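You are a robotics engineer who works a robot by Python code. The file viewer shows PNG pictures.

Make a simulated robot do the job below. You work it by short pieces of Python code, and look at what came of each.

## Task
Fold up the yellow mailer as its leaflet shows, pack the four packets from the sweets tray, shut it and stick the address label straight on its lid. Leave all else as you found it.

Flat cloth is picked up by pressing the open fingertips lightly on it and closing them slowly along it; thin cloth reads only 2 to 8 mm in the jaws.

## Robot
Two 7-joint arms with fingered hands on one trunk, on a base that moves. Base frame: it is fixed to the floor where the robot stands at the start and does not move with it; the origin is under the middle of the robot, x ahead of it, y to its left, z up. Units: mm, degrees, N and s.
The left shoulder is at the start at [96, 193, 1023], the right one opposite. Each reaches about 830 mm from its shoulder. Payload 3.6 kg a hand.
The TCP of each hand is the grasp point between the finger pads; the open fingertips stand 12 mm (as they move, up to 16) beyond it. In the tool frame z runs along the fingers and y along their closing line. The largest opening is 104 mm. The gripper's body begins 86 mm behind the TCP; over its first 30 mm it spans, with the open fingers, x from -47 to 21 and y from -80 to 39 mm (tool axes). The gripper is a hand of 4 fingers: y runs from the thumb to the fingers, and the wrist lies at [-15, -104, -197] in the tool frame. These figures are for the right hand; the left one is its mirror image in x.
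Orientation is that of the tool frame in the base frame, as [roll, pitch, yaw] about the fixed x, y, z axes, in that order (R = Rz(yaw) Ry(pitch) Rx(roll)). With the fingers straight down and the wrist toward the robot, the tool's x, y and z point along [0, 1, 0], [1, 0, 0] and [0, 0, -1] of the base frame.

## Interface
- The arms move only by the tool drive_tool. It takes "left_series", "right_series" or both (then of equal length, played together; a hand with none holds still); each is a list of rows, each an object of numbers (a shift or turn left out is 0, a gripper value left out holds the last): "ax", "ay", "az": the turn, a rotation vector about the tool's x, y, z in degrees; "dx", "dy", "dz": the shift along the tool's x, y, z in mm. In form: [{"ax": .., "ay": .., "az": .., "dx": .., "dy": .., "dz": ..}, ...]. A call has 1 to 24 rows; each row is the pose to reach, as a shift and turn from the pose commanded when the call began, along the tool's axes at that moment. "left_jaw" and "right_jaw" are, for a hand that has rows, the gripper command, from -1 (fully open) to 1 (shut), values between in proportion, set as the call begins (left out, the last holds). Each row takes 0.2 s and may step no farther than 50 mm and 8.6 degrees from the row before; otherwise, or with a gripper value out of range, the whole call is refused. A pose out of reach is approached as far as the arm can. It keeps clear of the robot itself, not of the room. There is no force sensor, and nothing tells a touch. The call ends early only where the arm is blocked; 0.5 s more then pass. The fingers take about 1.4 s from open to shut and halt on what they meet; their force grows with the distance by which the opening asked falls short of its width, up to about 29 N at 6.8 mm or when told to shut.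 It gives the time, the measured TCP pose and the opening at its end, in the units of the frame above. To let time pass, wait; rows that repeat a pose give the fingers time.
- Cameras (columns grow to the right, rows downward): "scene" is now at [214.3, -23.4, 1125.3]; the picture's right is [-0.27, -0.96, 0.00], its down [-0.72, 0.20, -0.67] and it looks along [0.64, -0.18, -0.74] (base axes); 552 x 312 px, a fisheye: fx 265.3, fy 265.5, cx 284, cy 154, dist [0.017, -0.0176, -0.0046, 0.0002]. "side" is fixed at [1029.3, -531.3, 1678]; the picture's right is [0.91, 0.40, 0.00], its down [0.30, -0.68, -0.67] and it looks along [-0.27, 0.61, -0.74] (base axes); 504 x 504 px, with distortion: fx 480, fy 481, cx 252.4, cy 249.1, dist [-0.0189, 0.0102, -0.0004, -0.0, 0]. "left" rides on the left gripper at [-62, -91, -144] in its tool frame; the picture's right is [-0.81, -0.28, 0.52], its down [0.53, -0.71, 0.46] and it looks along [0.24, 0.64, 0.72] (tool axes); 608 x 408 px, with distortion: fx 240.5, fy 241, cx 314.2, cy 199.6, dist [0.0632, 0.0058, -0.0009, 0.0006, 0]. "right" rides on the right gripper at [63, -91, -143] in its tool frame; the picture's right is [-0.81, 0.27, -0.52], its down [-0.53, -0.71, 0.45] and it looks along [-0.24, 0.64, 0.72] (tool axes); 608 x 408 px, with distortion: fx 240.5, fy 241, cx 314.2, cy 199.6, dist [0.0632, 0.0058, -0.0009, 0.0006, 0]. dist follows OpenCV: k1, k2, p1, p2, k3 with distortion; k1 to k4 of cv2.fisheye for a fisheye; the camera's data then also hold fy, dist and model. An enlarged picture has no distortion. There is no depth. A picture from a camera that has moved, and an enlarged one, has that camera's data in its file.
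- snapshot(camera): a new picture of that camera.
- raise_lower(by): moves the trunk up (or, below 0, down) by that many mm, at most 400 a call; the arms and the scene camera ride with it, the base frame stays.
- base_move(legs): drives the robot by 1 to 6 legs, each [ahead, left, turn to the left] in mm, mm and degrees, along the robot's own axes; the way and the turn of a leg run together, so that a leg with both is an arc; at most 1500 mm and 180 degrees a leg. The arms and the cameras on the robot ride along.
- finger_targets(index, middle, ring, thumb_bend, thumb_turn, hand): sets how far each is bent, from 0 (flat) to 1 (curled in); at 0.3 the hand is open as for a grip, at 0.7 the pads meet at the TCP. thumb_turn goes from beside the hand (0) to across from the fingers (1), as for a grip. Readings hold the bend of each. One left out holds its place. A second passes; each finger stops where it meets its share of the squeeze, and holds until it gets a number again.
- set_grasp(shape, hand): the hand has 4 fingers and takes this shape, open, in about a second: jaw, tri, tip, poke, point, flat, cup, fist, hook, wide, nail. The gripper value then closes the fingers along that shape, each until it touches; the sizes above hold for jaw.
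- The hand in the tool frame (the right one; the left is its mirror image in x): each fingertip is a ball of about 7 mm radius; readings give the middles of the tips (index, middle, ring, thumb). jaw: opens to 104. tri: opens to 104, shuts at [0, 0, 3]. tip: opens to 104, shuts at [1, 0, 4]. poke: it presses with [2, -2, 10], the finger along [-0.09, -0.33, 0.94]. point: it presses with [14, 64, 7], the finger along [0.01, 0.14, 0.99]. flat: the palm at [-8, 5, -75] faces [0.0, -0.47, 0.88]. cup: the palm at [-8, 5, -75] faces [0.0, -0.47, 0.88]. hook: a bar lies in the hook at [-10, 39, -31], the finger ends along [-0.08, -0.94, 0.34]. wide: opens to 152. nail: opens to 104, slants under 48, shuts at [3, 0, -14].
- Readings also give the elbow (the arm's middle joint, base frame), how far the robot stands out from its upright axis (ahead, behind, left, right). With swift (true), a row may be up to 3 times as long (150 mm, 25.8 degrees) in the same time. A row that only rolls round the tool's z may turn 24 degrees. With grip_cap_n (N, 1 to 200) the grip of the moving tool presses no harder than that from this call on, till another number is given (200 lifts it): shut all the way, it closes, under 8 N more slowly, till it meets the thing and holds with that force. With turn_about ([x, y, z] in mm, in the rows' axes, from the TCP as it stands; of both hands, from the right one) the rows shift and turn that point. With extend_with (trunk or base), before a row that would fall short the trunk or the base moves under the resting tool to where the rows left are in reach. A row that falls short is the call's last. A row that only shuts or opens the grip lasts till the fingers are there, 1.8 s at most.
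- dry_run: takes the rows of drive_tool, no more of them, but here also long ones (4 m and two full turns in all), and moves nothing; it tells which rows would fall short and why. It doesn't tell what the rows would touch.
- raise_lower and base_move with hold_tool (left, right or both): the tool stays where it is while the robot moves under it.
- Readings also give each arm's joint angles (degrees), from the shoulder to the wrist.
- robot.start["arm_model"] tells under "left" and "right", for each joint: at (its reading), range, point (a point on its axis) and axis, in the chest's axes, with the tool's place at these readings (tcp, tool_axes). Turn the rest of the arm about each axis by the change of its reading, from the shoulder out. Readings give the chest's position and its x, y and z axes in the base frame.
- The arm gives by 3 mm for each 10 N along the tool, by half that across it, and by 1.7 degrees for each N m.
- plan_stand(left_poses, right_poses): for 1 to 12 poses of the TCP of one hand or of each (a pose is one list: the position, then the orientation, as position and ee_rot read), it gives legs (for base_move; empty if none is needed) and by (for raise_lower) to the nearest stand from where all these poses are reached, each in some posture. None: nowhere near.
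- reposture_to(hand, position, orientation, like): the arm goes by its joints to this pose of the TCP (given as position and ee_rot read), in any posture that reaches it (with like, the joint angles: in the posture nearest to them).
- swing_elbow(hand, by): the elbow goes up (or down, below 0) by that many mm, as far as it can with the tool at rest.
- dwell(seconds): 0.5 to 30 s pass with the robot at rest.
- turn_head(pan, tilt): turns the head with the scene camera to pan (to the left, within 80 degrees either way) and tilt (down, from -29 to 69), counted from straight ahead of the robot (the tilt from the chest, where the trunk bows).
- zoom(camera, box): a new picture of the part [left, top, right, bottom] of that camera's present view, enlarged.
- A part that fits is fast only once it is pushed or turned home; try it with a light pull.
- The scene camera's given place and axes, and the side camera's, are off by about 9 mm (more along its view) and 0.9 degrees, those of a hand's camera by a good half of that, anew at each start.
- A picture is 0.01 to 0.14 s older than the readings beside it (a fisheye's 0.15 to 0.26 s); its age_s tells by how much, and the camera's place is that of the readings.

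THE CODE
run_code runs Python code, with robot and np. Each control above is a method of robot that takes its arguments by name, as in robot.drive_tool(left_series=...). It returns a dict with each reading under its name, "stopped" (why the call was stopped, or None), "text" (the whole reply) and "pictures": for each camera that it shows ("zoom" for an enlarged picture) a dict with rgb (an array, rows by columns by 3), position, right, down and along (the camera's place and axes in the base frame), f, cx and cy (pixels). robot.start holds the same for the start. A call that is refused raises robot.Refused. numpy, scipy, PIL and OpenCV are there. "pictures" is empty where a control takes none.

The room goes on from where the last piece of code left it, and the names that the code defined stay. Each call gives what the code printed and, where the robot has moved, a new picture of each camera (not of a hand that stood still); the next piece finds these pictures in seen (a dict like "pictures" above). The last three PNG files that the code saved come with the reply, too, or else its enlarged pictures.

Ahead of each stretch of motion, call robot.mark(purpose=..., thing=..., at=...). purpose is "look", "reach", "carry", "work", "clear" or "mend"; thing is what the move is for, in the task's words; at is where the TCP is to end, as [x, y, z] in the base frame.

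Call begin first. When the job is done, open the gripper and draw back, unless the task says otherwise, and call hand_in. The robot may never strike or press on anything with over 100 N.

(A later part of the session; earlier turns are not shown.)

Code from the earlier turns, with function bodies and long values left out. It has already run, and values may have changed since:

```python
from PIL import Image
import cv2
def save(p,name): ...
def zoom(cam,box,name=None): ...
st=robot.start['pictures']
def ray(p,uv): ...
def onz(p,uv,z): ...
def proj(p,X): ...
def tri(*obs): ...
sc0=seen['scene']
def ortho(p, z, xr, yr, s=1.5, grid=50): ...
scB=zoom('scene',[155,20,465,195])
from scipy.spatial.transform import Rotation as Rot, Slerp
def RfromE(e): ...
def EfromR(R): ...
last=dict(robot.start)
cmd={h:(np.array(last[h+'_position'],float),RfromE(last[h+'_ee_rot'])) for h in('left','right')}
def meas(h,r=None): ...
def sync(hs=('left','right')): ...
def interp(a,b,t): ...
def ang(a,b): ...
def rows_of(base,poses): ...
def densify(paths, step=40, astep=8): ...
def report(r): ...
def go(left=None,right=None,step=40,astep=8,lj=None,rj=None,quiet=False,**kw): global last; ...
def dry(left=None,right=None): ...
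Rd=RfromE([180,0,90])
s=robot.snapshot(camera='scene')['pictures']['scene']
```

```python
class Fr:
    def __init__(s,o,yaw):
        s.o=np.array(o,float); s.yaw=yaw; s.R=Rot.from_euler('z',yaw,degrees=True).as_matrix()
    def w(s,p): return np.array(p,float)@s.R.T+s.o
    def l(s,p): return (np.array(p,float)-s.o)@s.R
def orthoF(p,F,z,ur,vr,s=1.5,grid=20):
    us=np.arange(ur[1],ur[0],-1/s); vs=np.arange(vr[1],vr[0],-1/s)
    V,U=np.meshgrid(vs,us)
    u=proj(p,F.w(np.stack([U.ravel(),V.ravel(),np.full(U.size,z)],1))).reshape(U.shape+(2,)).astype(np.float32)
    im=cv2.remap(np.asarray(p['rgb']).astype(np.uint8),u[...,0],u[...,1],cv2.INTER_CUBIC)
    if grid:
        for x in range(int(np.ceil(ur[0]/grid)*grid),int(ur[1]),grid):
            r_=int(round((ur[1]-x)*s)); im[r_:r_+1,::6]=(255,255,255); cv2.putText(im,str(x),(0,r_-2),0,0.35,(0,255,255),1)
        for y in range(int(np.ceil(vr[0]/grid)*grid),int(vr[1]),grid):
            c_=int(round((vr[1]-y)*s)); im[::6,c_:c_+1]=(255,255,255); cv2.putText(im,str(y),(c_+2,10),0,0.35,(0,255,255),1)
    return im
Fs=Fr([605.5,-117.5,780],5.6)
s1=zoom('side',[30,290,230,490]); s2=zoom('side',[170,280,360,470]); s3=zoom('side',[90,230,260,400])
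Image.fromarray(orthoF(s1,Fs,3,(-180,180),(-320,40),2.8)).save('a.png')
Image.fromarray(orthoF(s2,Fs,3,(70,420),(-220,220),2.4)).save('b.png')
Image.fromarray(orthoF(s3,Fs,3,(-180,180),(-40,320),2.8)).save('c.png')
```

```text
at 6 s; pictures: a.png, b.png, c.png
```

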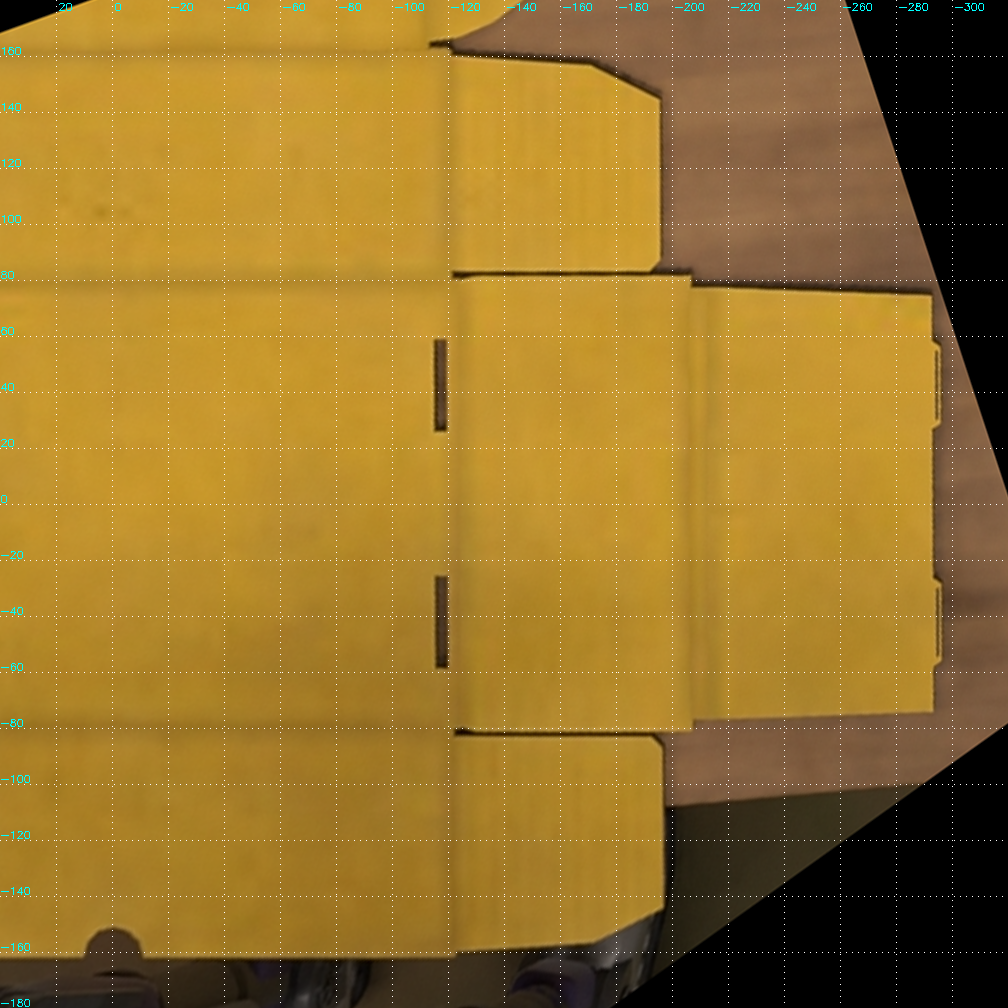

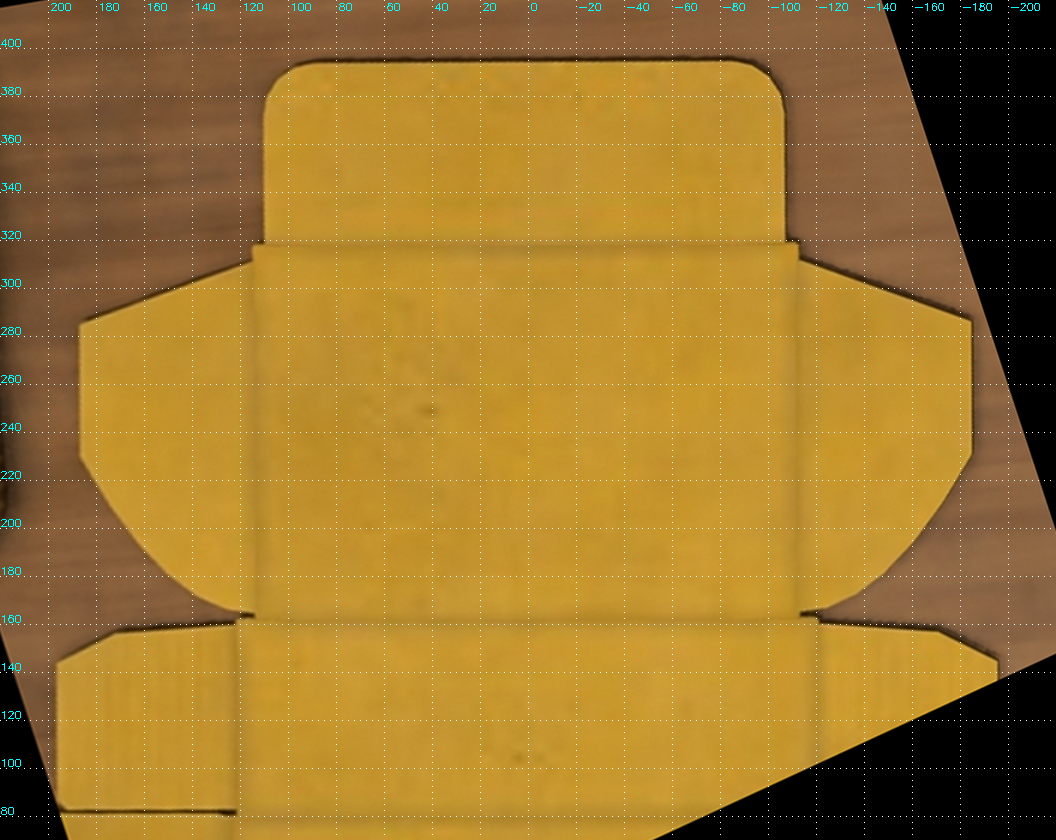

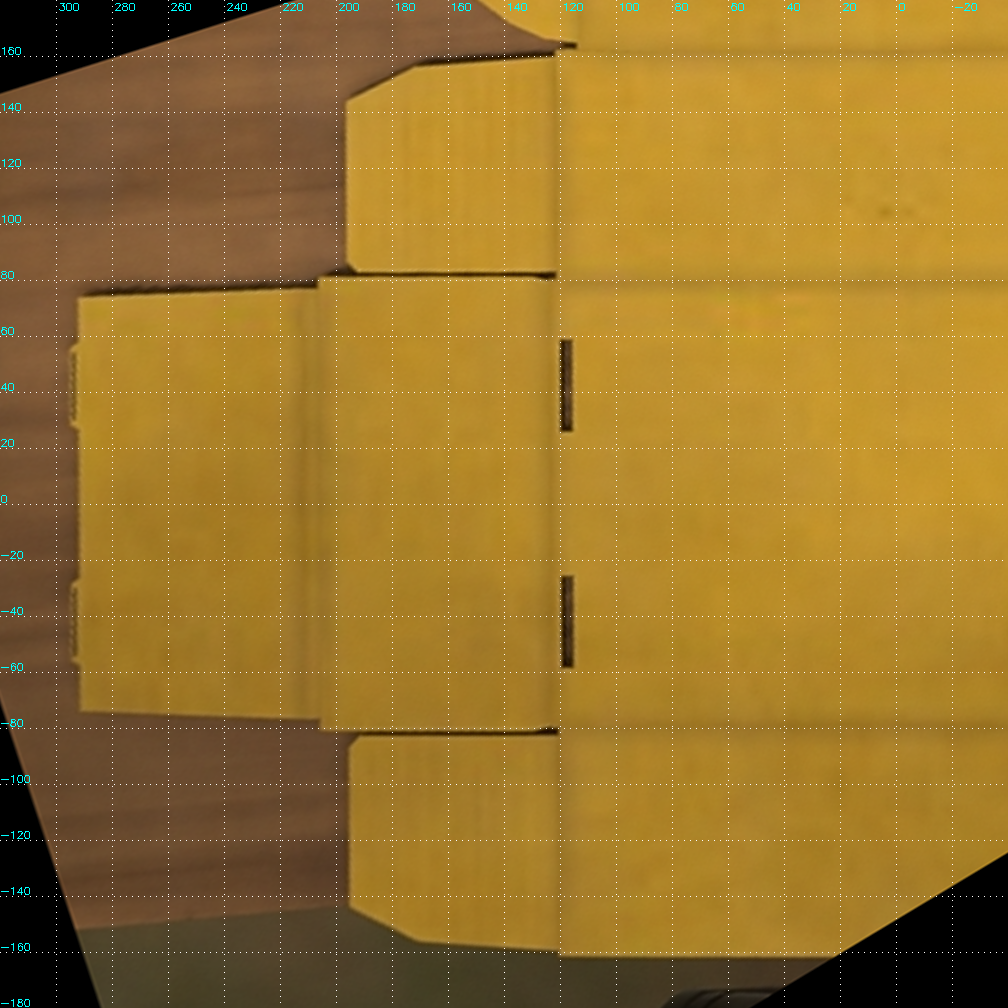

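```python
robot.mark(purpose="reach", thing="yellow mailer", at=[399,251,942])
r=robot.raise_lower(by=150,hold_tool='both'); last=r; report(r); sync()
print(r['chest position'],r['chest axes'],r['trunk travel left (down, up)'],r['stands out'])
s=robot.snapshot(camera='scene')['pictures']['scene']; print(s['position'],s['along'])
```

```text
t=6.9 stopped=None
 left: [400.3 250.5 943.4] rot [-179.7    0.4   89.9] err [ 1.2 -0.1  1.7] 0.7deg w=103.7 q=[ 93.  77. -23. 144.  81. -98.  58.] elbow [ 177.  493. 1007.]
 right: [ 426.5 -310.3  944.7] rot [179.9   0.   90.1] err [ 0.  -0.1 -0.2] 0.1deg w=103.8 q=[ 58. 112.  -7. 134.  90. -59.  46.] elbow [  81. -481. 1142.]
 TEXT: ['left hand out of reach, approached as far as the arm can: row 1']
[79.7, 0.1, 1039.5] [[0.8042, 0.0, -0.5944], [0.0, 1.0, 0.0001], [0.5944, 0.0, 0.8042]] [-256.0, 280.0] [503.0, 291.0, 565.0, 561.0]
[ 193.9   77.6 1160.9] [ 0.6  0.7 -0.5]
at 7 s; pictures: scene, side
```

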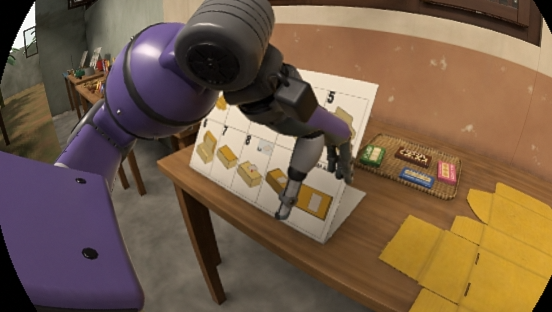

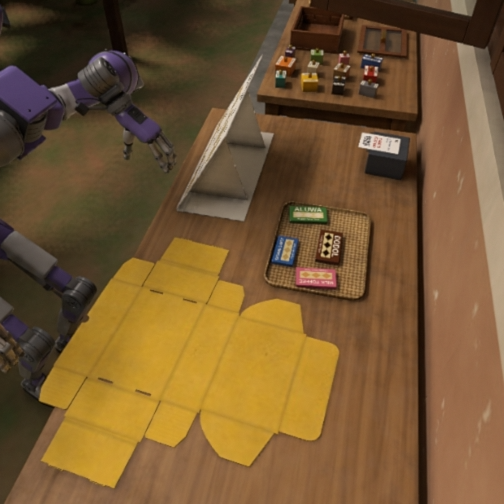

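```python
robot.mark(purpose="reach", thing="yellow mailer", at=[560,-40,860])
r=robot.base_move(legs=[[0,-150,5.6]]); last=r; sync(); report(r)
print(r['robot x, y, heading'],r['chest position'])
def Rtool(yaw=0,pitch=0,roll=0,F=None):
    # yaw: direction of tool y (thumb->fingers) seen from above, 0 = ahead; pitch: fingers swung toward tool y; roll: about that horizontal direction
    y0=(F.yaw if F is not None else 0)
    return Rot.from_euler('z',yaw+y0,degrees=True).as_matrix()@Rot.from_euler('x',roll,degrees=True).as_matrix()@Rot.from_euler('y',-pitch,degrees=True).as_matrix()@Rd
B=Fr([605.5,-115,780],5.6)
tgt=(B.w([-10,40,80]),Rtool(-50,0,0,B))
dry(left=[tgt]);
```

```text
t=9.0 stopped=None
 left: [382.3 130.2 943.1] rot [-179.7    0.4   95.4] err [0. 0. 0.] 0.0deg w=103.7 q=[ 93.  77. -23. 144.  81. -98.  58.] elbow [ 140.  349. 1005.]
 right: [ 460.7 -425.7  944.8] rot [179.9   0.2  95.3] err [0. 0. 0.] 0.0deg w=103.8 q=[ 58. 112.  -7. 134.  90. -59.  46.] elbow [ 132. -634. 1142.]
[3.9, -155.9, 5.4] [84.9, -149.8, 1039.9]
every row is in reach
left fingertips at the last pose, as now bent (base frame): [[628.0, -122.0, 856.0], [641.0, -111.0, 855.0], [654.0, -99.0, 859.0], [549.0, -36.0, 857.0]]
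at 9 s; pictures: scene, right, left, side
```

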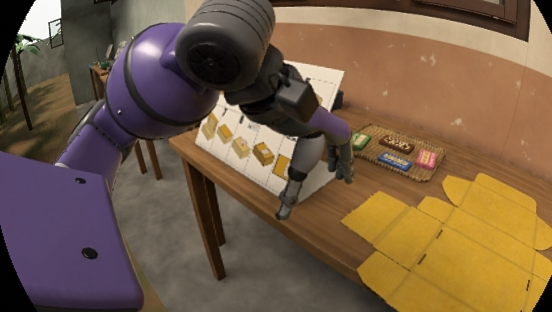

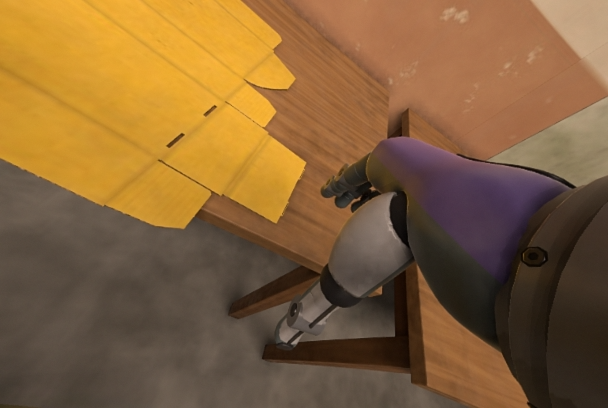

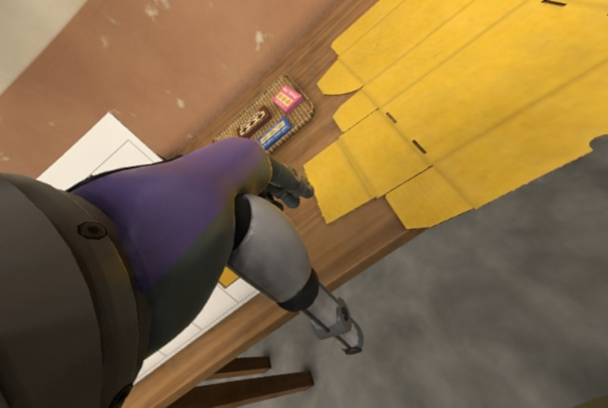

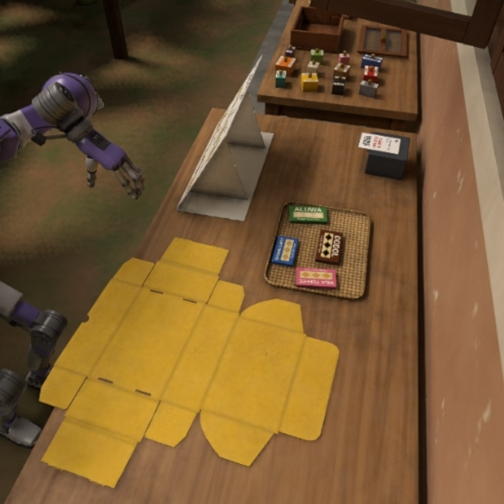

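```python
PICS=[]
def keep(tag,cams=('left','right','scene')):
    out={}
    for c in cams:
        p=robot.snapshot(camera=c)['pictures'][c]; p['tag']=tag; p['cam']=c; PICS.append(p); out[c]=p
    return out
k1=keep('stand1')
zL1=zoom('left',[300,0,608,240]); zR1=zoom('right',[0,0,330,240])
robot.mark(purpose="reach", thing="yellow mailer", at=list(tgt[0]))
go(left=[tgt])
r=robot.raise_lower(by=140,hold_tool='both'); last=r; report(r)
print(r['chest position'],r['chest axes'],r['trunk travel left (down, up)'],r['stands out'])
k2=keep('over base')
```

```text
t=11.2 stopped=None
 left: [593.9 -77.6 857.7] rot [-179.9   -0.2   45.4] err [ 2.3 -1.4 -2.3] 0.3deg w=103.7 q=[102.  26. -50.  95.  65. -82.   5.] elbow [341. 187. 927.]
 right: [ 460.5 -426.8  944.7] rot [179.9   0.2  95.3] err [-0.2 -1.1 -0.1] 0.0deg w=103.8 q=[ 58. 112.  -7. 134.  90. -59.  46.] elbow [ 131. -631. 1141.]
 TEXT: ["left joints allow a turn about the tool's z of: [90.0, -160.0]"]
t=13.9 stopped=None
 left: [594.5 -79.7 857.5] rot [-179.9    0.1   45.5] err [ 2.9 -3.5 -2.5] 0.2deg w=103.7 q=[ 85.  26. -57.  85.  60. -65.  -3.] elbow [ 301.  178. 1011.]
 right: [ 460.7 -427.1  944.4] rot [180.    0.1  95.3] err [ 0.  -1.4 -0.4] 0.1deg w=103.8 q=[ 36.  94. -14. 135.  59. -58.  55.] elbow [ 150. -650. 1179.]
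[61.3, -152.6, 1168.8] [[0.8726, 0.0821, -0.4815], [-0.0937, 0.9956, 0.0], [0.4794, 0.0451, 0.8765]] [-395.0, 141.0] [665.0, 260.0, 383.0, 573.0]
at 14 s; pictures: scene, left, side, 041_zoom.png, 042_zoom.png
```

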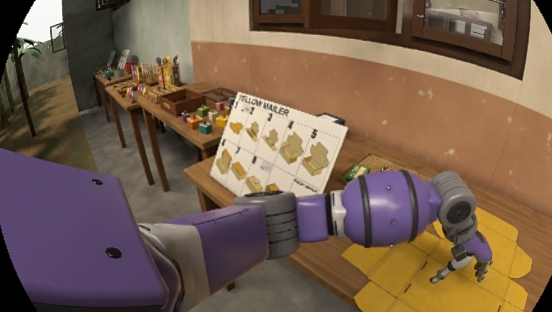

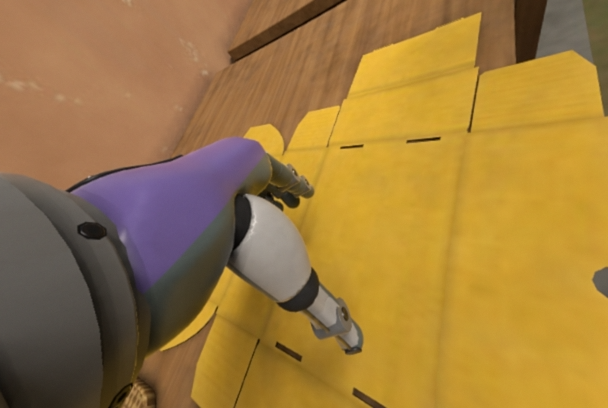

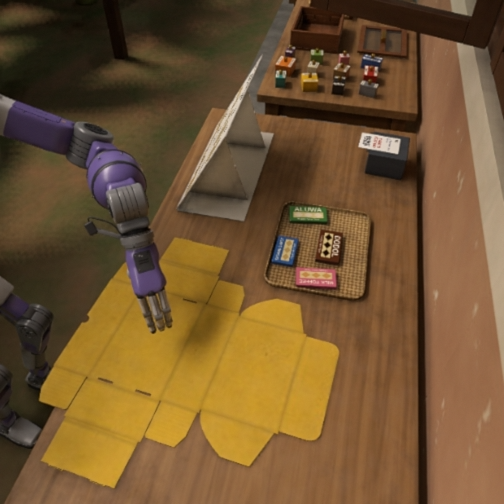

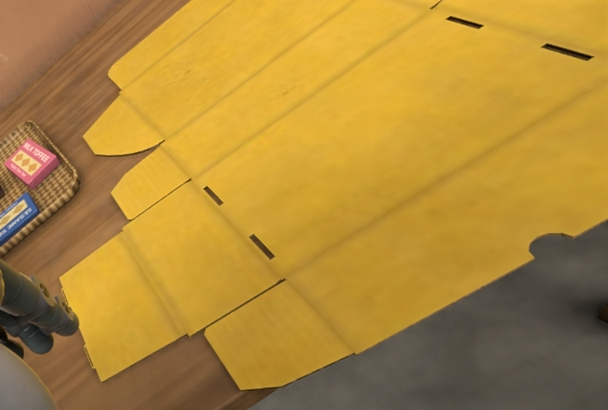

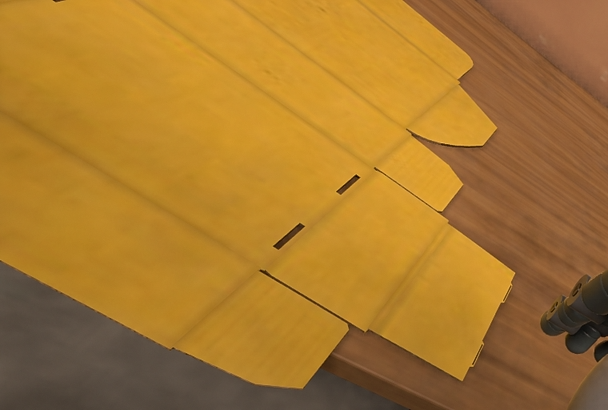

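```python
sync()
p=zoom('scene',[222,92,288,158],'a.png')
p=zoom('scene',[270,112,340,182],'b.png')
p=zoom('scene',[240,108,290,158],'c.png')
```

```text
at 14 s; pictures: a.png, b.png, c.png
```

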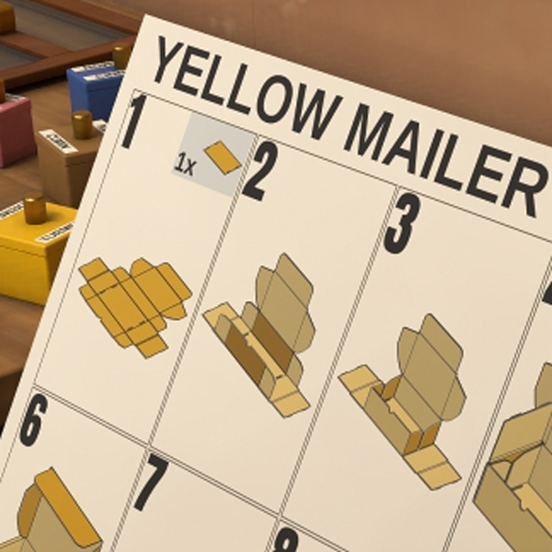

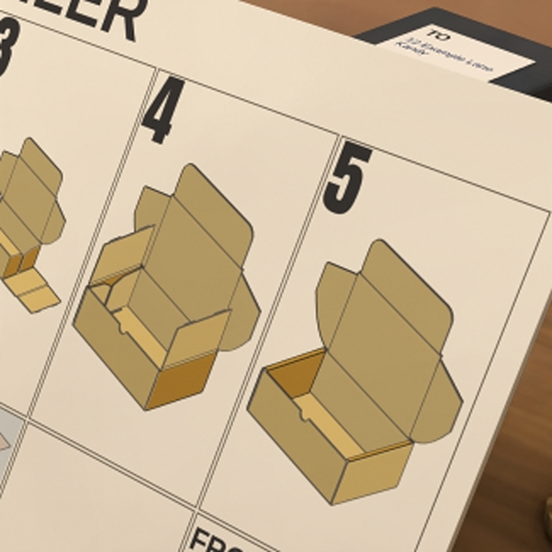

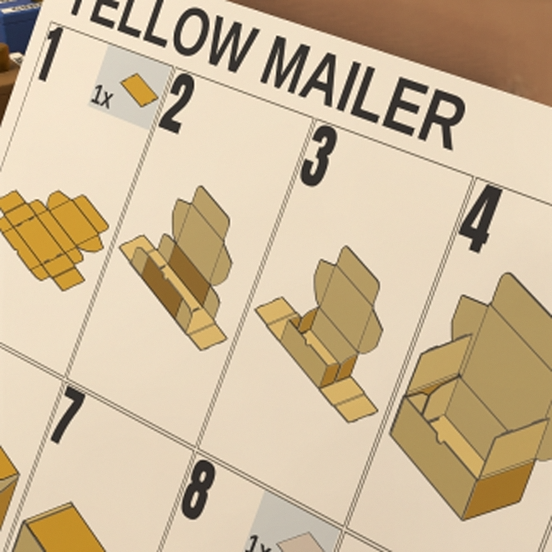

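```python
from scipy.optimize import least_squares
def yel(im):
    im=im.astype(np.float32); return np.clip(((im[...,1]-im[...,2])/(im.sum(-1)+30)-0.12)/0.15,0,1)
feats=[]
for sv in(1,-1):
    feats+=[(42.5,117.5*sv),(-42.5,117.5*sv),(74,293*sv),(-74,293*sv),(-145,196*sv),(145,196*sv),(286,186*sv),(390,102*sv)]
feats+=[(-157,0)]
Fs=Fr([605.5,-117.5,780],5.6)
sfull=zoom('side',[30,225,350,504])
def patch(p,F,f,h,s=3):
    return orthoF(p,F,3,(f[0]-h,f[0]+h),(f[1]-h,f[1]+h),s,0)
def refpic(f):
    return s2 if f[0]>170 else (s1 if f[1]<=0 else s3)
views=[('left',st['left']),('right',st['right']),('scene',st['scene']),('scene',scB),('left',k1['left']),('right',k1['right']),('left',zL1),('right',zR1),('scene',k1['scene']),('left',k2['left']),('scene',k2['scene']),('right',k2['right'])]
obs=[]
for fi,f in enumerate(feats):
    rp=refpic(f); obs.append(('side',rp,fi,proj(rp,Fs.w([f[0],f[1],3]))))
    h=22
    T=yel(patch(rp,Fs,f,h))
    for c,p in views:
        u=proj(p,Fs.w([[f[0]+a,f[1]+b,3] for a in(-18,18) for b in(-18,18)])); H,W=p['rgb'].shape[:2]
        if (Fs.w([f[0],f[1],3])-p['position'])@p['along']<50 or u.min()<0 or u[:,0].max()>W or u[:,1].max()>H: continue
        S=yel(patch(p,Fs,f,h+22)); m=cv2.matchTemplate(S,T,cv2.TM_CCOEFF_NORMED); _,mx,_,loc=cv2.minMaxLoc(m)
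        if mx<(0.93 if abs(f[1])!=117.5 else 0.75): continue
        du=-(loc[1]/3-22); dv=-(loc[0]/3-22)
        obs.append((c,p,fi,proj(p,Fs.w([f[0]+du,f[1]+dv,3]))))
print(len(obs),{c:sum(o[0]==c for o in obs) for c in('left','right','scene','side')})
CAL={c:np.zeros(6) for c in('left','right','scene','side')}
def cal(p,c=None,x=None):
    c=c or p['cam']; x=CAL[c] if x is None else x
    M=np.stack([p['right'],p['down'],p['along']],1); U,_,Vt=np.linalg.svd(M); M=U@Vt
    M2=M@Rot.from_rotvec(np.radians(x[3:])).as_matrix()
    q=dict(p); q['position']=np.array(p['position'])+M@x[:3]; q['right'],q['down'],q['along']=M2.T
    return q
cams=['left','right','scene','side']
def res(x):
    out=[]; z=x[24]; P=x[25:].reshape(-1,2)
    for c,p,fi,uv in obs:
        i=cams.index(c); q=cal(p,c,x[6*i:6*i+6]); X=np.r_[P[fi],z]
        out+=list((onz(q,uv,z)-X)[:2]/(1.0 if c!='scene' else 1.5))
    for i,c in enumerate(cams):
        sg=(3,0.3) if i<2 else (5,0.52)
        out+=list(x[6*i:6*i+3]/sg[0])+list(x[6*i+3:6*i+6]/sg[1])
    return np.array(out)
x0=np.r_[np.zeros(24),783,Fs.w([[f[0],f[1],0] for f in feats])[:,:2].ravel()]
sol=least_squares(res,x0,loss='soft_l1'); x=sol.x
np.set_printoptions(precision=2)
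for i,c in enumerate(cams): print(c,x[6*i:6*i+6])
print('z',x[24],'rms',np.sqrt(np.mean(sol.fun**2)),'sd',np.sqrt(np.diag(np.linalg.inv(sol.jac.T@sol.jac)))[24:27])
P=x[25:].reshape(-1,2); Fm=np.array(feats); A=P-P.mean(0); Bm=Fm-Fm.mean(0)
zc=(A[:,0]+1j*A[:,1])@np.conj(Bm[:,0]+1j*Bm[:,1])/np.sum(Bm**2); print('scale',abs(zc),'yaw',np.degrees(np.angle(zc)))
o=P.mean(0)@[1,1j]-zc*(Fm.mean(0)@[1,1j]); print(o)
np.set_printoptions(precision=1)
```

```text
90 {'left': 21, 'right': 25, 'scene': 27, 'side': 17}
left [-5.41 -1.16 -1.44 -0.71  0.26 -0.21]
right [ 0.47 -1.92 -1.88 -0.01 -0.69 -0.1 ]
scene [0.09 9.08 0.26 0.21 0.03 0.08]
side [ 0.92 -3.64 -6.87  0.32  0.24 -0.06]
z 781.6979583924074 rms 1.4790257167383931 sd [2.37 1.23 1.19]
scale 1.0144815839110755 yaw 5.576332703283343
(603.5816325038071-106.68567382564264j)
at 14 s; pictures: 052_zoom.png
```

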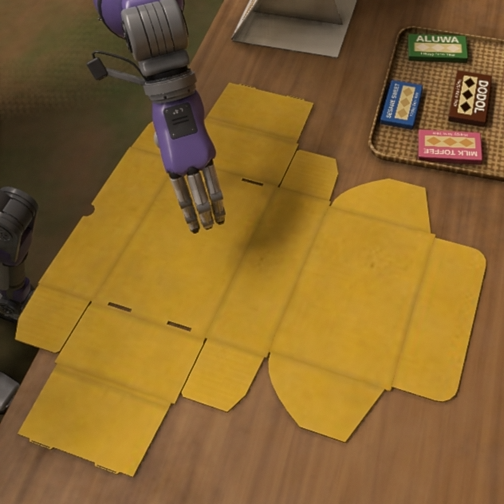

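```python
pre={id(st['left']),id(st['right']),id(st['scene']),id(scB)}
def res2(x):
    out=[]; z=x[24]; sh=x[25:28]; P=x[28:].reshape(-1,2)
    for c,p,fi,uv in obs:
        i=cams.index(c); q=cal(p,c,x[6*i:6*i+6]); X=onz(q,uv,z)[:2]
        if id(p) in pre:
            a=np.radians(sh[2]); X=np.array([[np.cos(a),-np.sin(a)],[np.sin(a),np.cos(a)]])@X+sh[:2]
        out+=list((X-P[fi])/(0.7 if c!='scene' else 1.2))
    for i,c in enumerate(cams):
        sg=(3,0.3) if i<2 else (5,0.52)
        if c=='side': sg=(10,1)
        out+=list(x[6*i:6*i+3]/sg[0])+list(x[6*i+3:6*i+6]/sg[1])
    out+=list(sh/[15,15,1])
    return np.array(out)
x0=np.r_[np.zeros(24),783,0,0,0,Fs.w([[f[0],f[1],0] for f in feats])[:,:2].ravel()]
sol=least_squares(res2,x0,loss='soft_l1'); x=sol.x
np.set_printoptions(precision=2)
for i,c in enumerate(cams): print(c,x[6*i:6*i+6])
print('z',x[24],'shift',x[25:28],'rms',np.sqrt(np.mean(sol.fun**2)),'sd',np.sqrt(np.diag(np.linalg.inv(sol.jac.T@sol.jac)))[24:30])
P=x[28:].reshape(-1,2); A=P-P.mean(0)
zc=(A[:,0]+1j*A[:,1])@np.conj(Bm[:,0]+1j*Bm[:,1])/np.sum(Bm**2); print('scale',abs(zc),'yaw',np.degrees(np.angle(zc)))
o=P.mean(0)@[1,1j]-zc*(Fm.mean(0)@[1,1j]); print(o)
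rr=sol.fun[:2*len(obs)].reshape(-1,2)
for i,(c,p) in enumerate(views): 
    k=[j for j,o_ in enumerate(obs) if o_[1] is p]
    if k: print(i,c,len(k),rr[k].mean(0),np.abs(rr[k]).max(0))
np.set_printoptions(precision=1)
```

```text
left [-6.96 -2.28 -0.61 -0.6   0.35 -0.07]
right [ 2.46 -1.52 -2.29 -0.11 -0.53 -0.05]
scene [ 1.07  7.92 -0.16  0.2   0.14  0.13]
side [  1.67  -2.77 -14.64   0.29   0.39   0.06]
z 781.0102284350021 shift [ 0.87  2.47 -0.1 ] rms 1.894241349660577 sd [2.64 0.74 1.42 0.09 1.79 1.43]
scale 1.0202330444768921 yaw 5.393864252784845
(606.208239793397-107.94825533239238j)
0 left 4 [-0.7 -0.7] [1.65 0.98]
1 right 7 [0.98 0.67] [2.8  1.73]
2 scene 8 [1.66 0.4 ] [5.54 1.9 ]
3 scene 12 [-0.65 -0.43] [1.33 1.28]
4 left 6 [1.97 0.63] [5.77 1.72]
5 right 6 [-1.55  0.24] [5.48 0.67]
6 left 6 [-0.31 -0.29] [0.99 0.67]
7 right 7 [-1.28  0.01] [3.06 0.38]
8 scene 4 [-0.4  2. ] [3.03 3.13]
9 left 5 [0.24 0.33] [1.45 1.04]
10 scene 3 [ 1.67 -6.1 ] [ 6.48 18.29]
11 right 5 [ 1.8  -1.98] [2.42 2.58]
at 14 s; pictures: none, as the robot has not moved
```

```python
for i,c in enumerate(cams): CAL[c]=x[6*i:6*i+6].copy()
B=Fr([606,-108.5,778],5.45)
robot.mark(purpose="reach", thing="yellow mailer", at=list(B.w([-68,0,10])))
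r=robot.set_grasp(shape='flat',hand='left'); last=r
print(r['left_fingertips'],r['left_bend'])
p=zoom('side',[70,170,250,350],'a.png')
```

```text
[[-11.2, 92.0, -19.2], [10.3, 101.4, -13.9], [32.5, 91.6, -18.0], [-46.7, 52.8, -44.8]] [0.03, 0.03, 0.05, 0.32, 0.11]
at 15 s; pictures: scene, left, side, a.png
```

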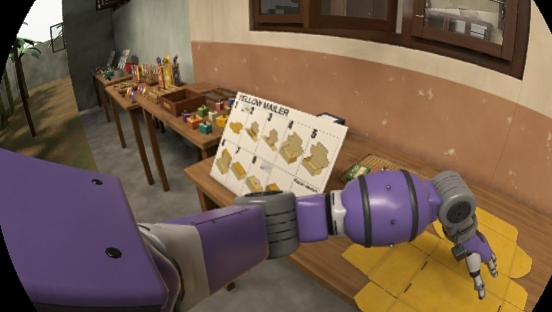

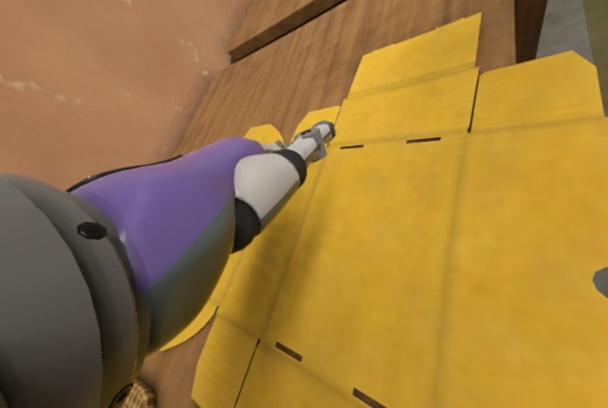

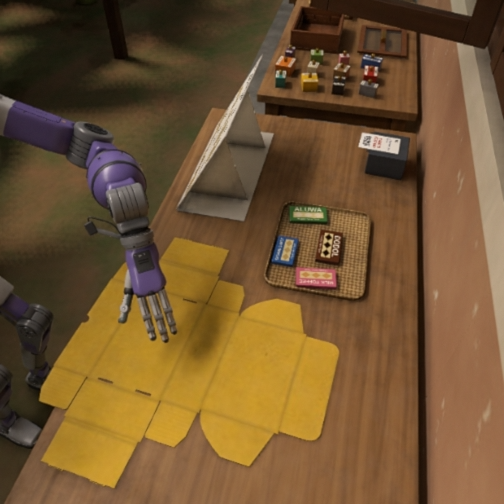

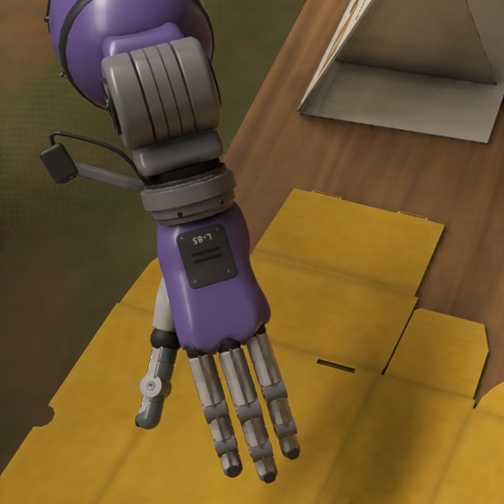

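```python
zs=p; zs['cam']='side'
robot.turn_head(pan=0,tilt=52)
sc=robot.snapshot(camera='scene')['pictures']['scene']; sc['cam']='scene'
def tipsW(h,r=None):
    r=r or last; P,R=meas(h,r); return np.array(r[h+'_fingertips'])@R.T+P
def zoomat(cam,X,half,name=None):
    p=robot.snapshot(camera=cam)['pictures'][cam]; q=cal(p,cam); u=proj(q,X); d=np.linalg.norm(np.array(X)-q['position']); hp=max(half/d*p['f'],8)
    H,W=p['rgb'].shape[:2]; asp=W/H if cam in('left','right') else 1
    box=[max(0,u[0]-hp*asp),max(0,u[1]-hp),min(W,u[0]+hp*asp),min(H,u[1]+hp)]
    z=zoom(cam,[int(round(b)) for b in box]); z['cam']=cam; z=cal(z)
    if name: save(z,name)
    return z
def draw(p,pts=(),lines=(),name=None,col=(255,0,0),scale=1):
    im=np.ascontiguousarray(np.asarray(p['rgb']).astype(np.uint8)).copy()
    if scale!=1: im=cv2.resize(im,None,fx=scale,fy=scale,interpolation=cv2.INTER_CUBIC)
    f=lambda X: tuple(int(round(v)) for v in (proj(p,X)+0.5)*scale-0.5)
    for X in pts: cv2.circle(im,f(X),3,col,1)
    for L in lines:
        for a,b in zip(L[:-1],L[1:]):
            a=np.array(a);b=np.array(b)
            for t in np.linspace(0,1,7)[:-1]: cv2.line(im,f(a+(b-a)*t),f(a+(b-a)*(t+1/12)),col,1)
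    if name: Image.fromarray(im).save(name)
    return im
P,R=meas('left')
zc_=zoomat('scene',P+R@[0,-10,-90],150)
def toolgrid(h,xx=0):
    P,R=meas(h); L=[]
    for y in range(-150,101,50): L.append([P+R@[xx,y,z] for z in(-250,-100,0)])
    for z in range(-250,1,50): L.append([P+R@[xx,y,z] for y in(-150,0,100)])
    return L
draw(zc_,tipsW('left'),toolgrid('left',-8),'a.png',scale=1.6)
draw(cal(zs),tipsW('left'),(),'b.png',scale=1.6)
```

```text
at 16 s; pictures: scene, side, a.png, b.png
```

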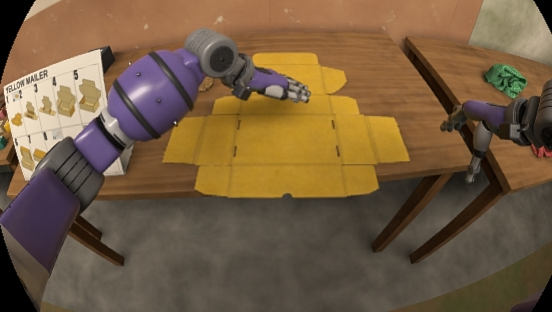

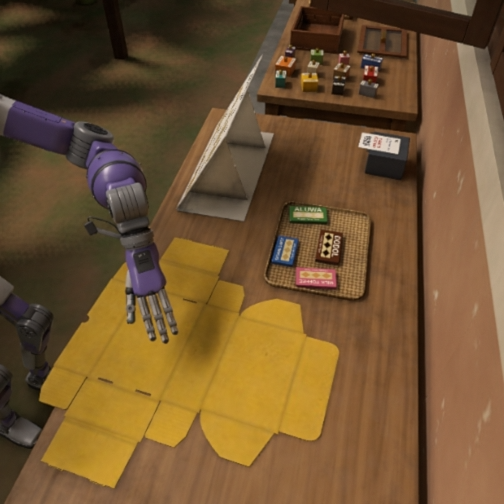

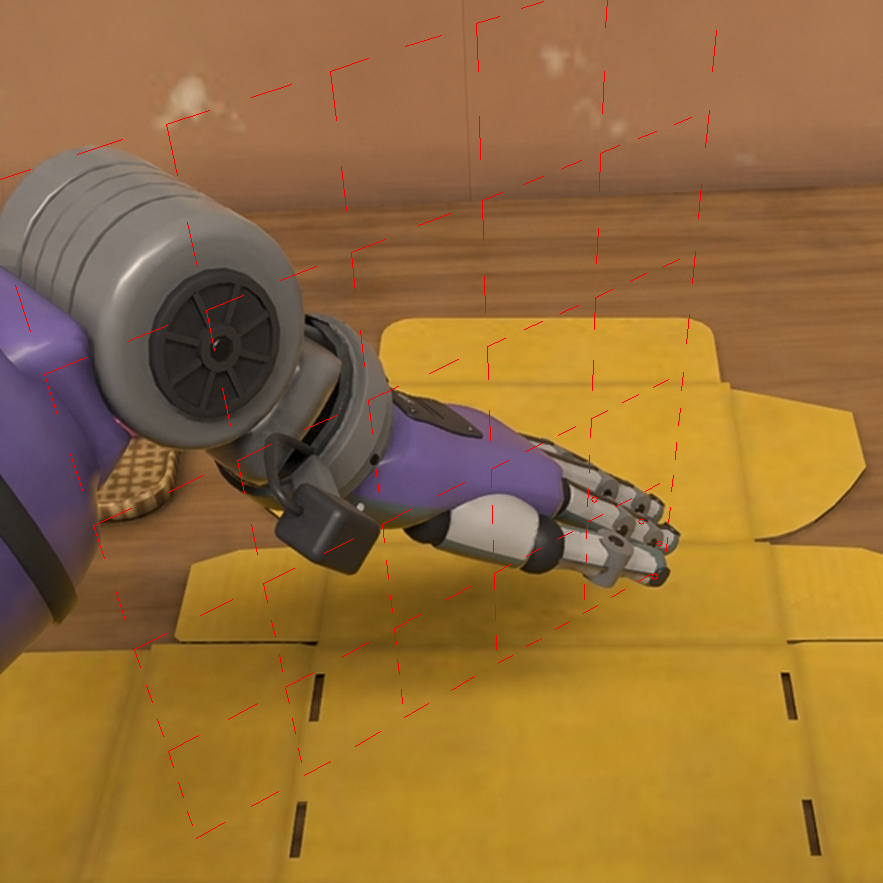

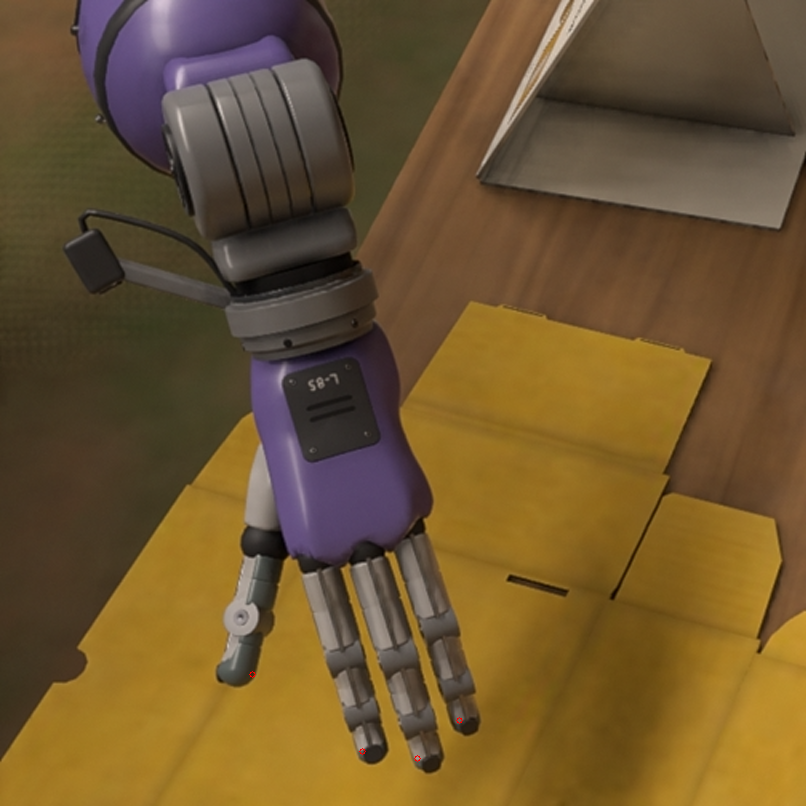

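```python
def now():
    global last
    r=robot.snapshot(camera='side')
    if 'left_position' in r: last=r
    return r
r=now(); print([k for k in r if k not in('text','pictures')]); print(r['text'])
P,R=meas('left')
zs=zoom('side',[70,170,250,350]); zs['cam']='side'; zs=cal(zs)
draw(zs,tipsW('left'),(),'b.png',scale=1.6); draw(zc_,tipsW('left'),(),'a.png',scale=1.6)
for nm,a,b in(('index MCP',(312,568),(563,497)),('thumb MCP',(263,542),(540,556)),('thumb IP',(246,618),(610,560)),('cam',(93,260),(328,527)),('thumb tip',(236,669),(655,570))):
    X,e=tri((zs,np.array(a)/1.6),(zc_,np.array(b)/1.6)); print(nm,R.T@(X-P),e)
```

```text
['stopped', 'taken']
taken
index MCP [-11.1  31.6 -74.8] [2.0, 2.0]
thumb MCP [-27.9   5.2 -69.7] [2.0, 2.0]
thumb IP [-41.6  33.3 -59.5] [0.9, 0.9]
cam [ -62.5 -103.4 -159.5] [1.6, 1.6]
thumb tip [-50.9  50.9 -50.5] [1.7, 1.7]
at 16 s; pictures: b.png, a.png
```

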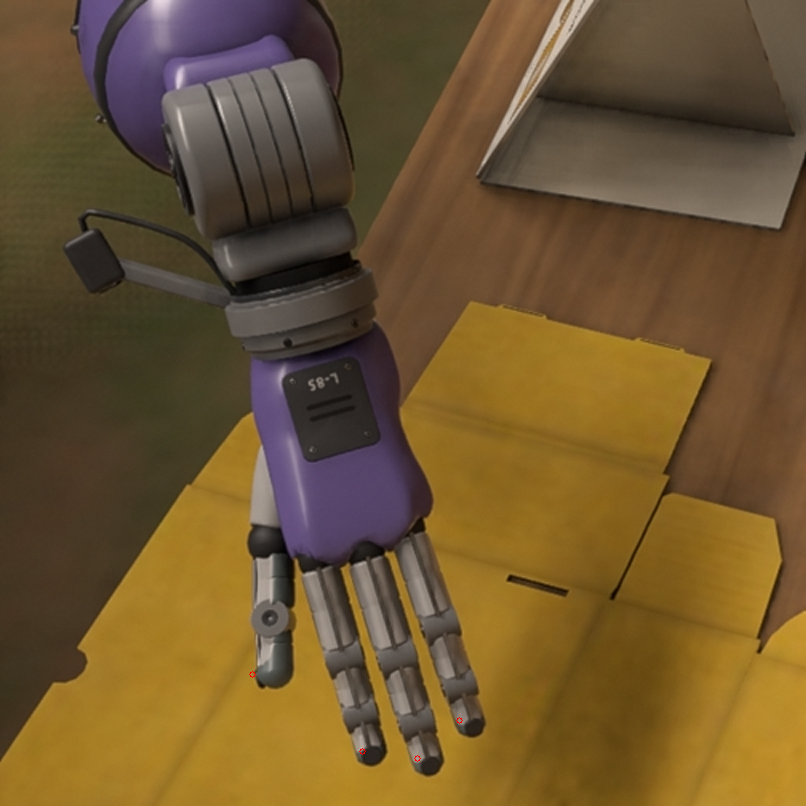

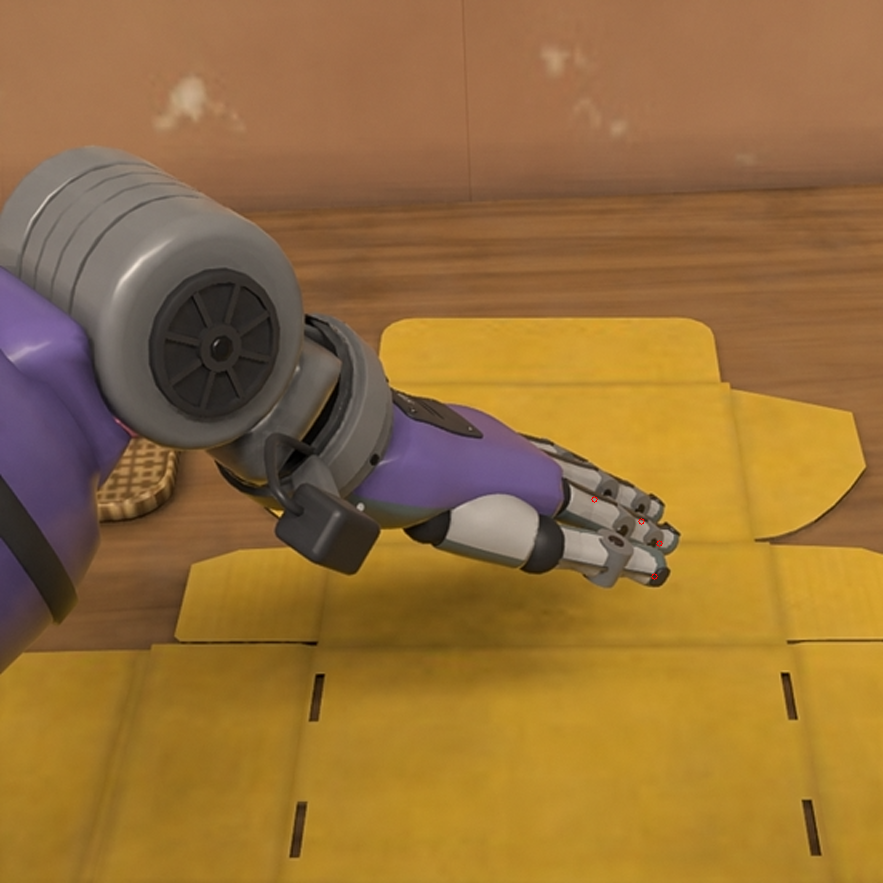

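```python
import re
def tips_now(h):
    r=robot.dry_run(**{h+'_series':[dict(dx=0)]})
    m=re.search(r'fingertips at the last pose.*?: (\[\[.*?\]\])',r['text']); return np.array(eval(m.group(1)))
T=tips_now('left'); print(T,(T-P)@R)
print(proj(zc_,T)*1.6, proj(zs,T)*1.6)
for nm,a,b in(('index tip',(368,748),(655,570)),('mid tip',(426,757),(665,537)),('ring tip',(466,720),(652,508)),('thumb tip',(274,668),(655,570)),('thumb IP',(272,618),(610,560)),('index MCP',(312,568),(563,497)),('thumb MCP',(268,542),(540,556))):
    X,e=tri((zs,np.array(a)/1.6),(zc_,np.array(b)/1.6)); print(nm,R.T@(X-P),e)
print(zc_['position'],zc_['along'],zc_['f'],P)
```

```text
[[ 654. -153.  880.]
 [ 677. -145.  876.]
 [ 686. -123.  881.]
 [ 605. -147.  904.]] [[-10.6  93.7 -22.4]
 [ 11.2 104.5 -18.4]
 [ 33.2  95.6 -23.3]
 [-40.6  54.4 -46.4]]
[[661.6 535.1]
 [645.3 509.2]
 [599.4 485.4]
 [647.  563.5]] [[363.3 749.2]
 [419.4 757.9]
 [461.1 719.4]
 [265.8 670.1]]
index tip [-11.1  86.7  -8.5] [3.2, 3.2]
mid tip [  7.4 104.6  -9.5] [8.1, 8.1]
ring tip [ 23.6 103.9 -20.5] [13.7, 13.7]
thumb tip [-40.   55.4 -44.2] [3.5, 3.5]
thumb IP [-33.9  36.5 -55. ] [2.5, 2.5]
index MCP [-11.1  31.6 -74.8] [2.0, 2.0]
thumb MCP [-26.4   5.8 -68.8] [2.6, 2.6]
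[ 180.1 -142.5 1256. ] [ 0.6  0.1 -0.8] 819.4 [594.5 -79.8 857.8]
at 16 s; pictures: scene, side
```

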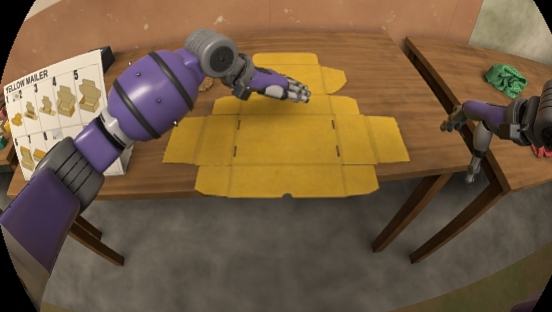

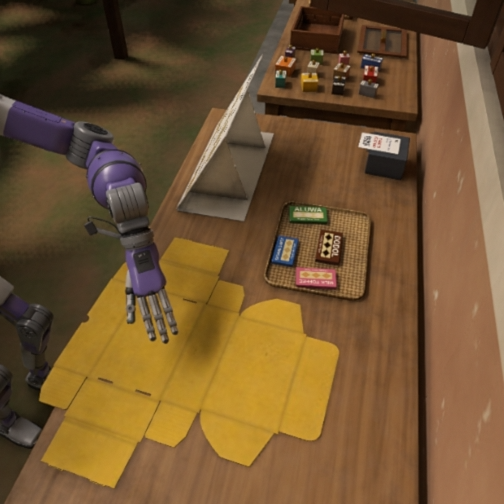

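```python
AM=robot.start['arm_model']
def chest(r=None):
    r=r or last; return np.array(r['chest position'],float),np.array(r['chest axes'],float).T
def fk(h,q,C=None):
    m=AM[h]; Rr=np.eye(3); t=np.zeros(3); pts=[]
    for i in range(7):
        p=Rr@m['point'][i]+t; a=Rr@m['axis'][i]; a/=np.linalg.norm(a); pts.append(p)
        Q=Rot.from_rotvec(a*np.radians(q[i]-m['at'][i])).as_matrix(); Rr=Q@Rr; t=Q@(t-p)+p
    C=C or chest()
    return C[1]@(Rr@m['tcp']+t)+C[0], C[1]@Rr@np.array(m['tool_axes']).T, np.array(pts)@C[1].T+C[0]
for h in('left','right'):
    a=fk(h,last[h+'_joint angles']); print(a[0]-meas(h)[0],a[2][1],a[2][3],last[h+'_elbow'])
def ik(h,pose,q0=None,C=None):
    q0=np.array(last[h+'_joint angles'] if q0 is None else q0,float); rg=np.array(AM[h]['range'])
    def f(q):
        p,R,_=fk(h,q,C); U,_,V=np.linalg.svd(R)
        return np.r_[p-pose[0],3*np.degrees(Rot.from_matrix(pose[1].T@U@V).as_rotvec()),0.02*(q-q0)]
    s=least_squares(f,np.clip(q0,rg[:,0]+1,rg[:,1]-1),bounds=(rg[:,0],rg[:,1]),max_nfev=60)
    return s.x,np.linalg.norm(s.fun[:6])
FD=np.array([0,np.cos(np.radians(32)),np.sin(np.radians(32))])
def Rflat(head,slope,roll=0,F=None):
    # flat fingers point along heading (deg, left positive, in F) and down by slope; roll about the fingers (right-hand rule)
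    return Rtool(head,32-slope,0,F)@Rot.from_rotvec(FD*np.radians(roll)).as_matrix()
TIP={'left':np.array([11.2,104.5,-18.4]),'right':np.array([-11.2,104.5,-18.4])}
def at(h,X,R,tip=None): return (np.array(X,float)-R@(TIP[h] if tip is None else np.array(tip,float)),R)
B2=Fr(B.w([-90,0,0]),B.yaw)
def wallpt(F,u0,sg,th,r,off,v):
    # point at radius r along a front/back wall folded by th, off outside it; sg=+1 back, -1 front
    t=np.radians(th); return F.w([u0+sg*(r*np.cos(t)+off*np.sin(t)),v,1.5+r*np.sin(t)-off*np.cos(t)])
Rs=[at('right',B2.w([135,-215,12]),Rflat(85,12,0,B2)),at('right',B2.w([140,-100,12]),Rflat(85,10,0,B2))]
for th in(45,90,120): Rs.append(at('right',wallpt(B2,81,1,th,65,9,-100),Rflat(95+min(th,90)/9,10+min(th,90)/6,-min(th,90),B2)))
Ls=[at('left',B.w([-66,10,10]),Rflat(-35,35,0,B)),at('left',B2.w([-66,10,0]),Rflat(-35,35,0,B)),at('left',B2.w([35,-10,10]),Rflat(-25,28,0,B))]
def wristd(h,pose,C=None):
    C=C or chest(); sh=C[0]+C[1]@[20,192.6*(1 if h=='left' else -1),0]; w=pose[0]+pose[1]@[15*(1 if h=='left' else -1),-104,-197]
    return w,np.linalg.norm(w-sh)
for h,S in(('right',Rs),('left',Ls)):
    q=None
    for p_ in S:
        q,e=ik(h,p_,q); print(h,wristd(h,p_),np.round(q),round(e,1), (p_[1]@[1,0,0]))
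pl=lambda S:[list(map(float,np.r_[p,EfromR(R)])) for p,R in S]
print(robot.plan_stand(left_poses=pl(Ls[1:]),right_poses=pl(Rs))['text'])
```

```text
[-0.5  1.  -1.3] [  60.7   40.8 1159.2] [ 300.7  176.1 1009.9] [301.3, 178.4, 1010.8]
[ 0.5  0.1 -0.7] [  96.8 -342.7 1159.2] [ 151.9 -650.6 1179.7] [154.0, -650.6, 1179.5]
right (array([ 677. , -575.2,  886.5]), np.float64(681.9658482779172)) [  88.   29.  -47.   11.  111.  -79. -118.] 48.3 [-1. -0.  0.]
right (array([ 671.1, -463.5,  877.5]), np.float64(650.9759756184519)) [  88.   19.  -46.   11.  111.  -77. -114.] 29.5 [-1. -0.  0.]
right (array([ 699.7, -451.3,  930.9]), np.float64(653.7659716321638)) [  93.   18.  -43.   11.  106.  -76. -159.] 31.8 [-0.6 -0.4 -0.7]
right (array([ 662.5, -451.4,  962.7]), np.float64(608.6428274234934)) [  76.   24.  -19.   54.   90.  -80. -172.] 38.0 [ 0.1 -0.4 -0.9]
right (array([ 629. , -454.6,  958.5]), np.float64(579.6436664092529)) [  70.   25.  -15.   61.   90.  -83. -172.] 28.1 [ 0.1 -0.4 -0.9]
left (array([368.2,  -3.4, 977.3]), np.float64(360.01609487046676)) [ 60.  38. -56. 118.  31. -71.  29.] 0.0 [ 0.5  0.9 -0. ]
left (array([278.6, -12. , 967.3]), np.float64(295.13172392723476)) [ 49.  42. -59. 133.  19. -74.  37.] 0.0 [ 0.5  0.9 -0. ]
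left (array([345.7, -46.3, 951.6]), np.float64(363.1875948268066)) [ 54.  30. -57. 117.  12. -71.  41.] 0.0 [0.3 0.9 0. ]
legs: [[225.0, -225.0, 0.0]]
by: 0.0
at 16 s; pictures: scene, side
```

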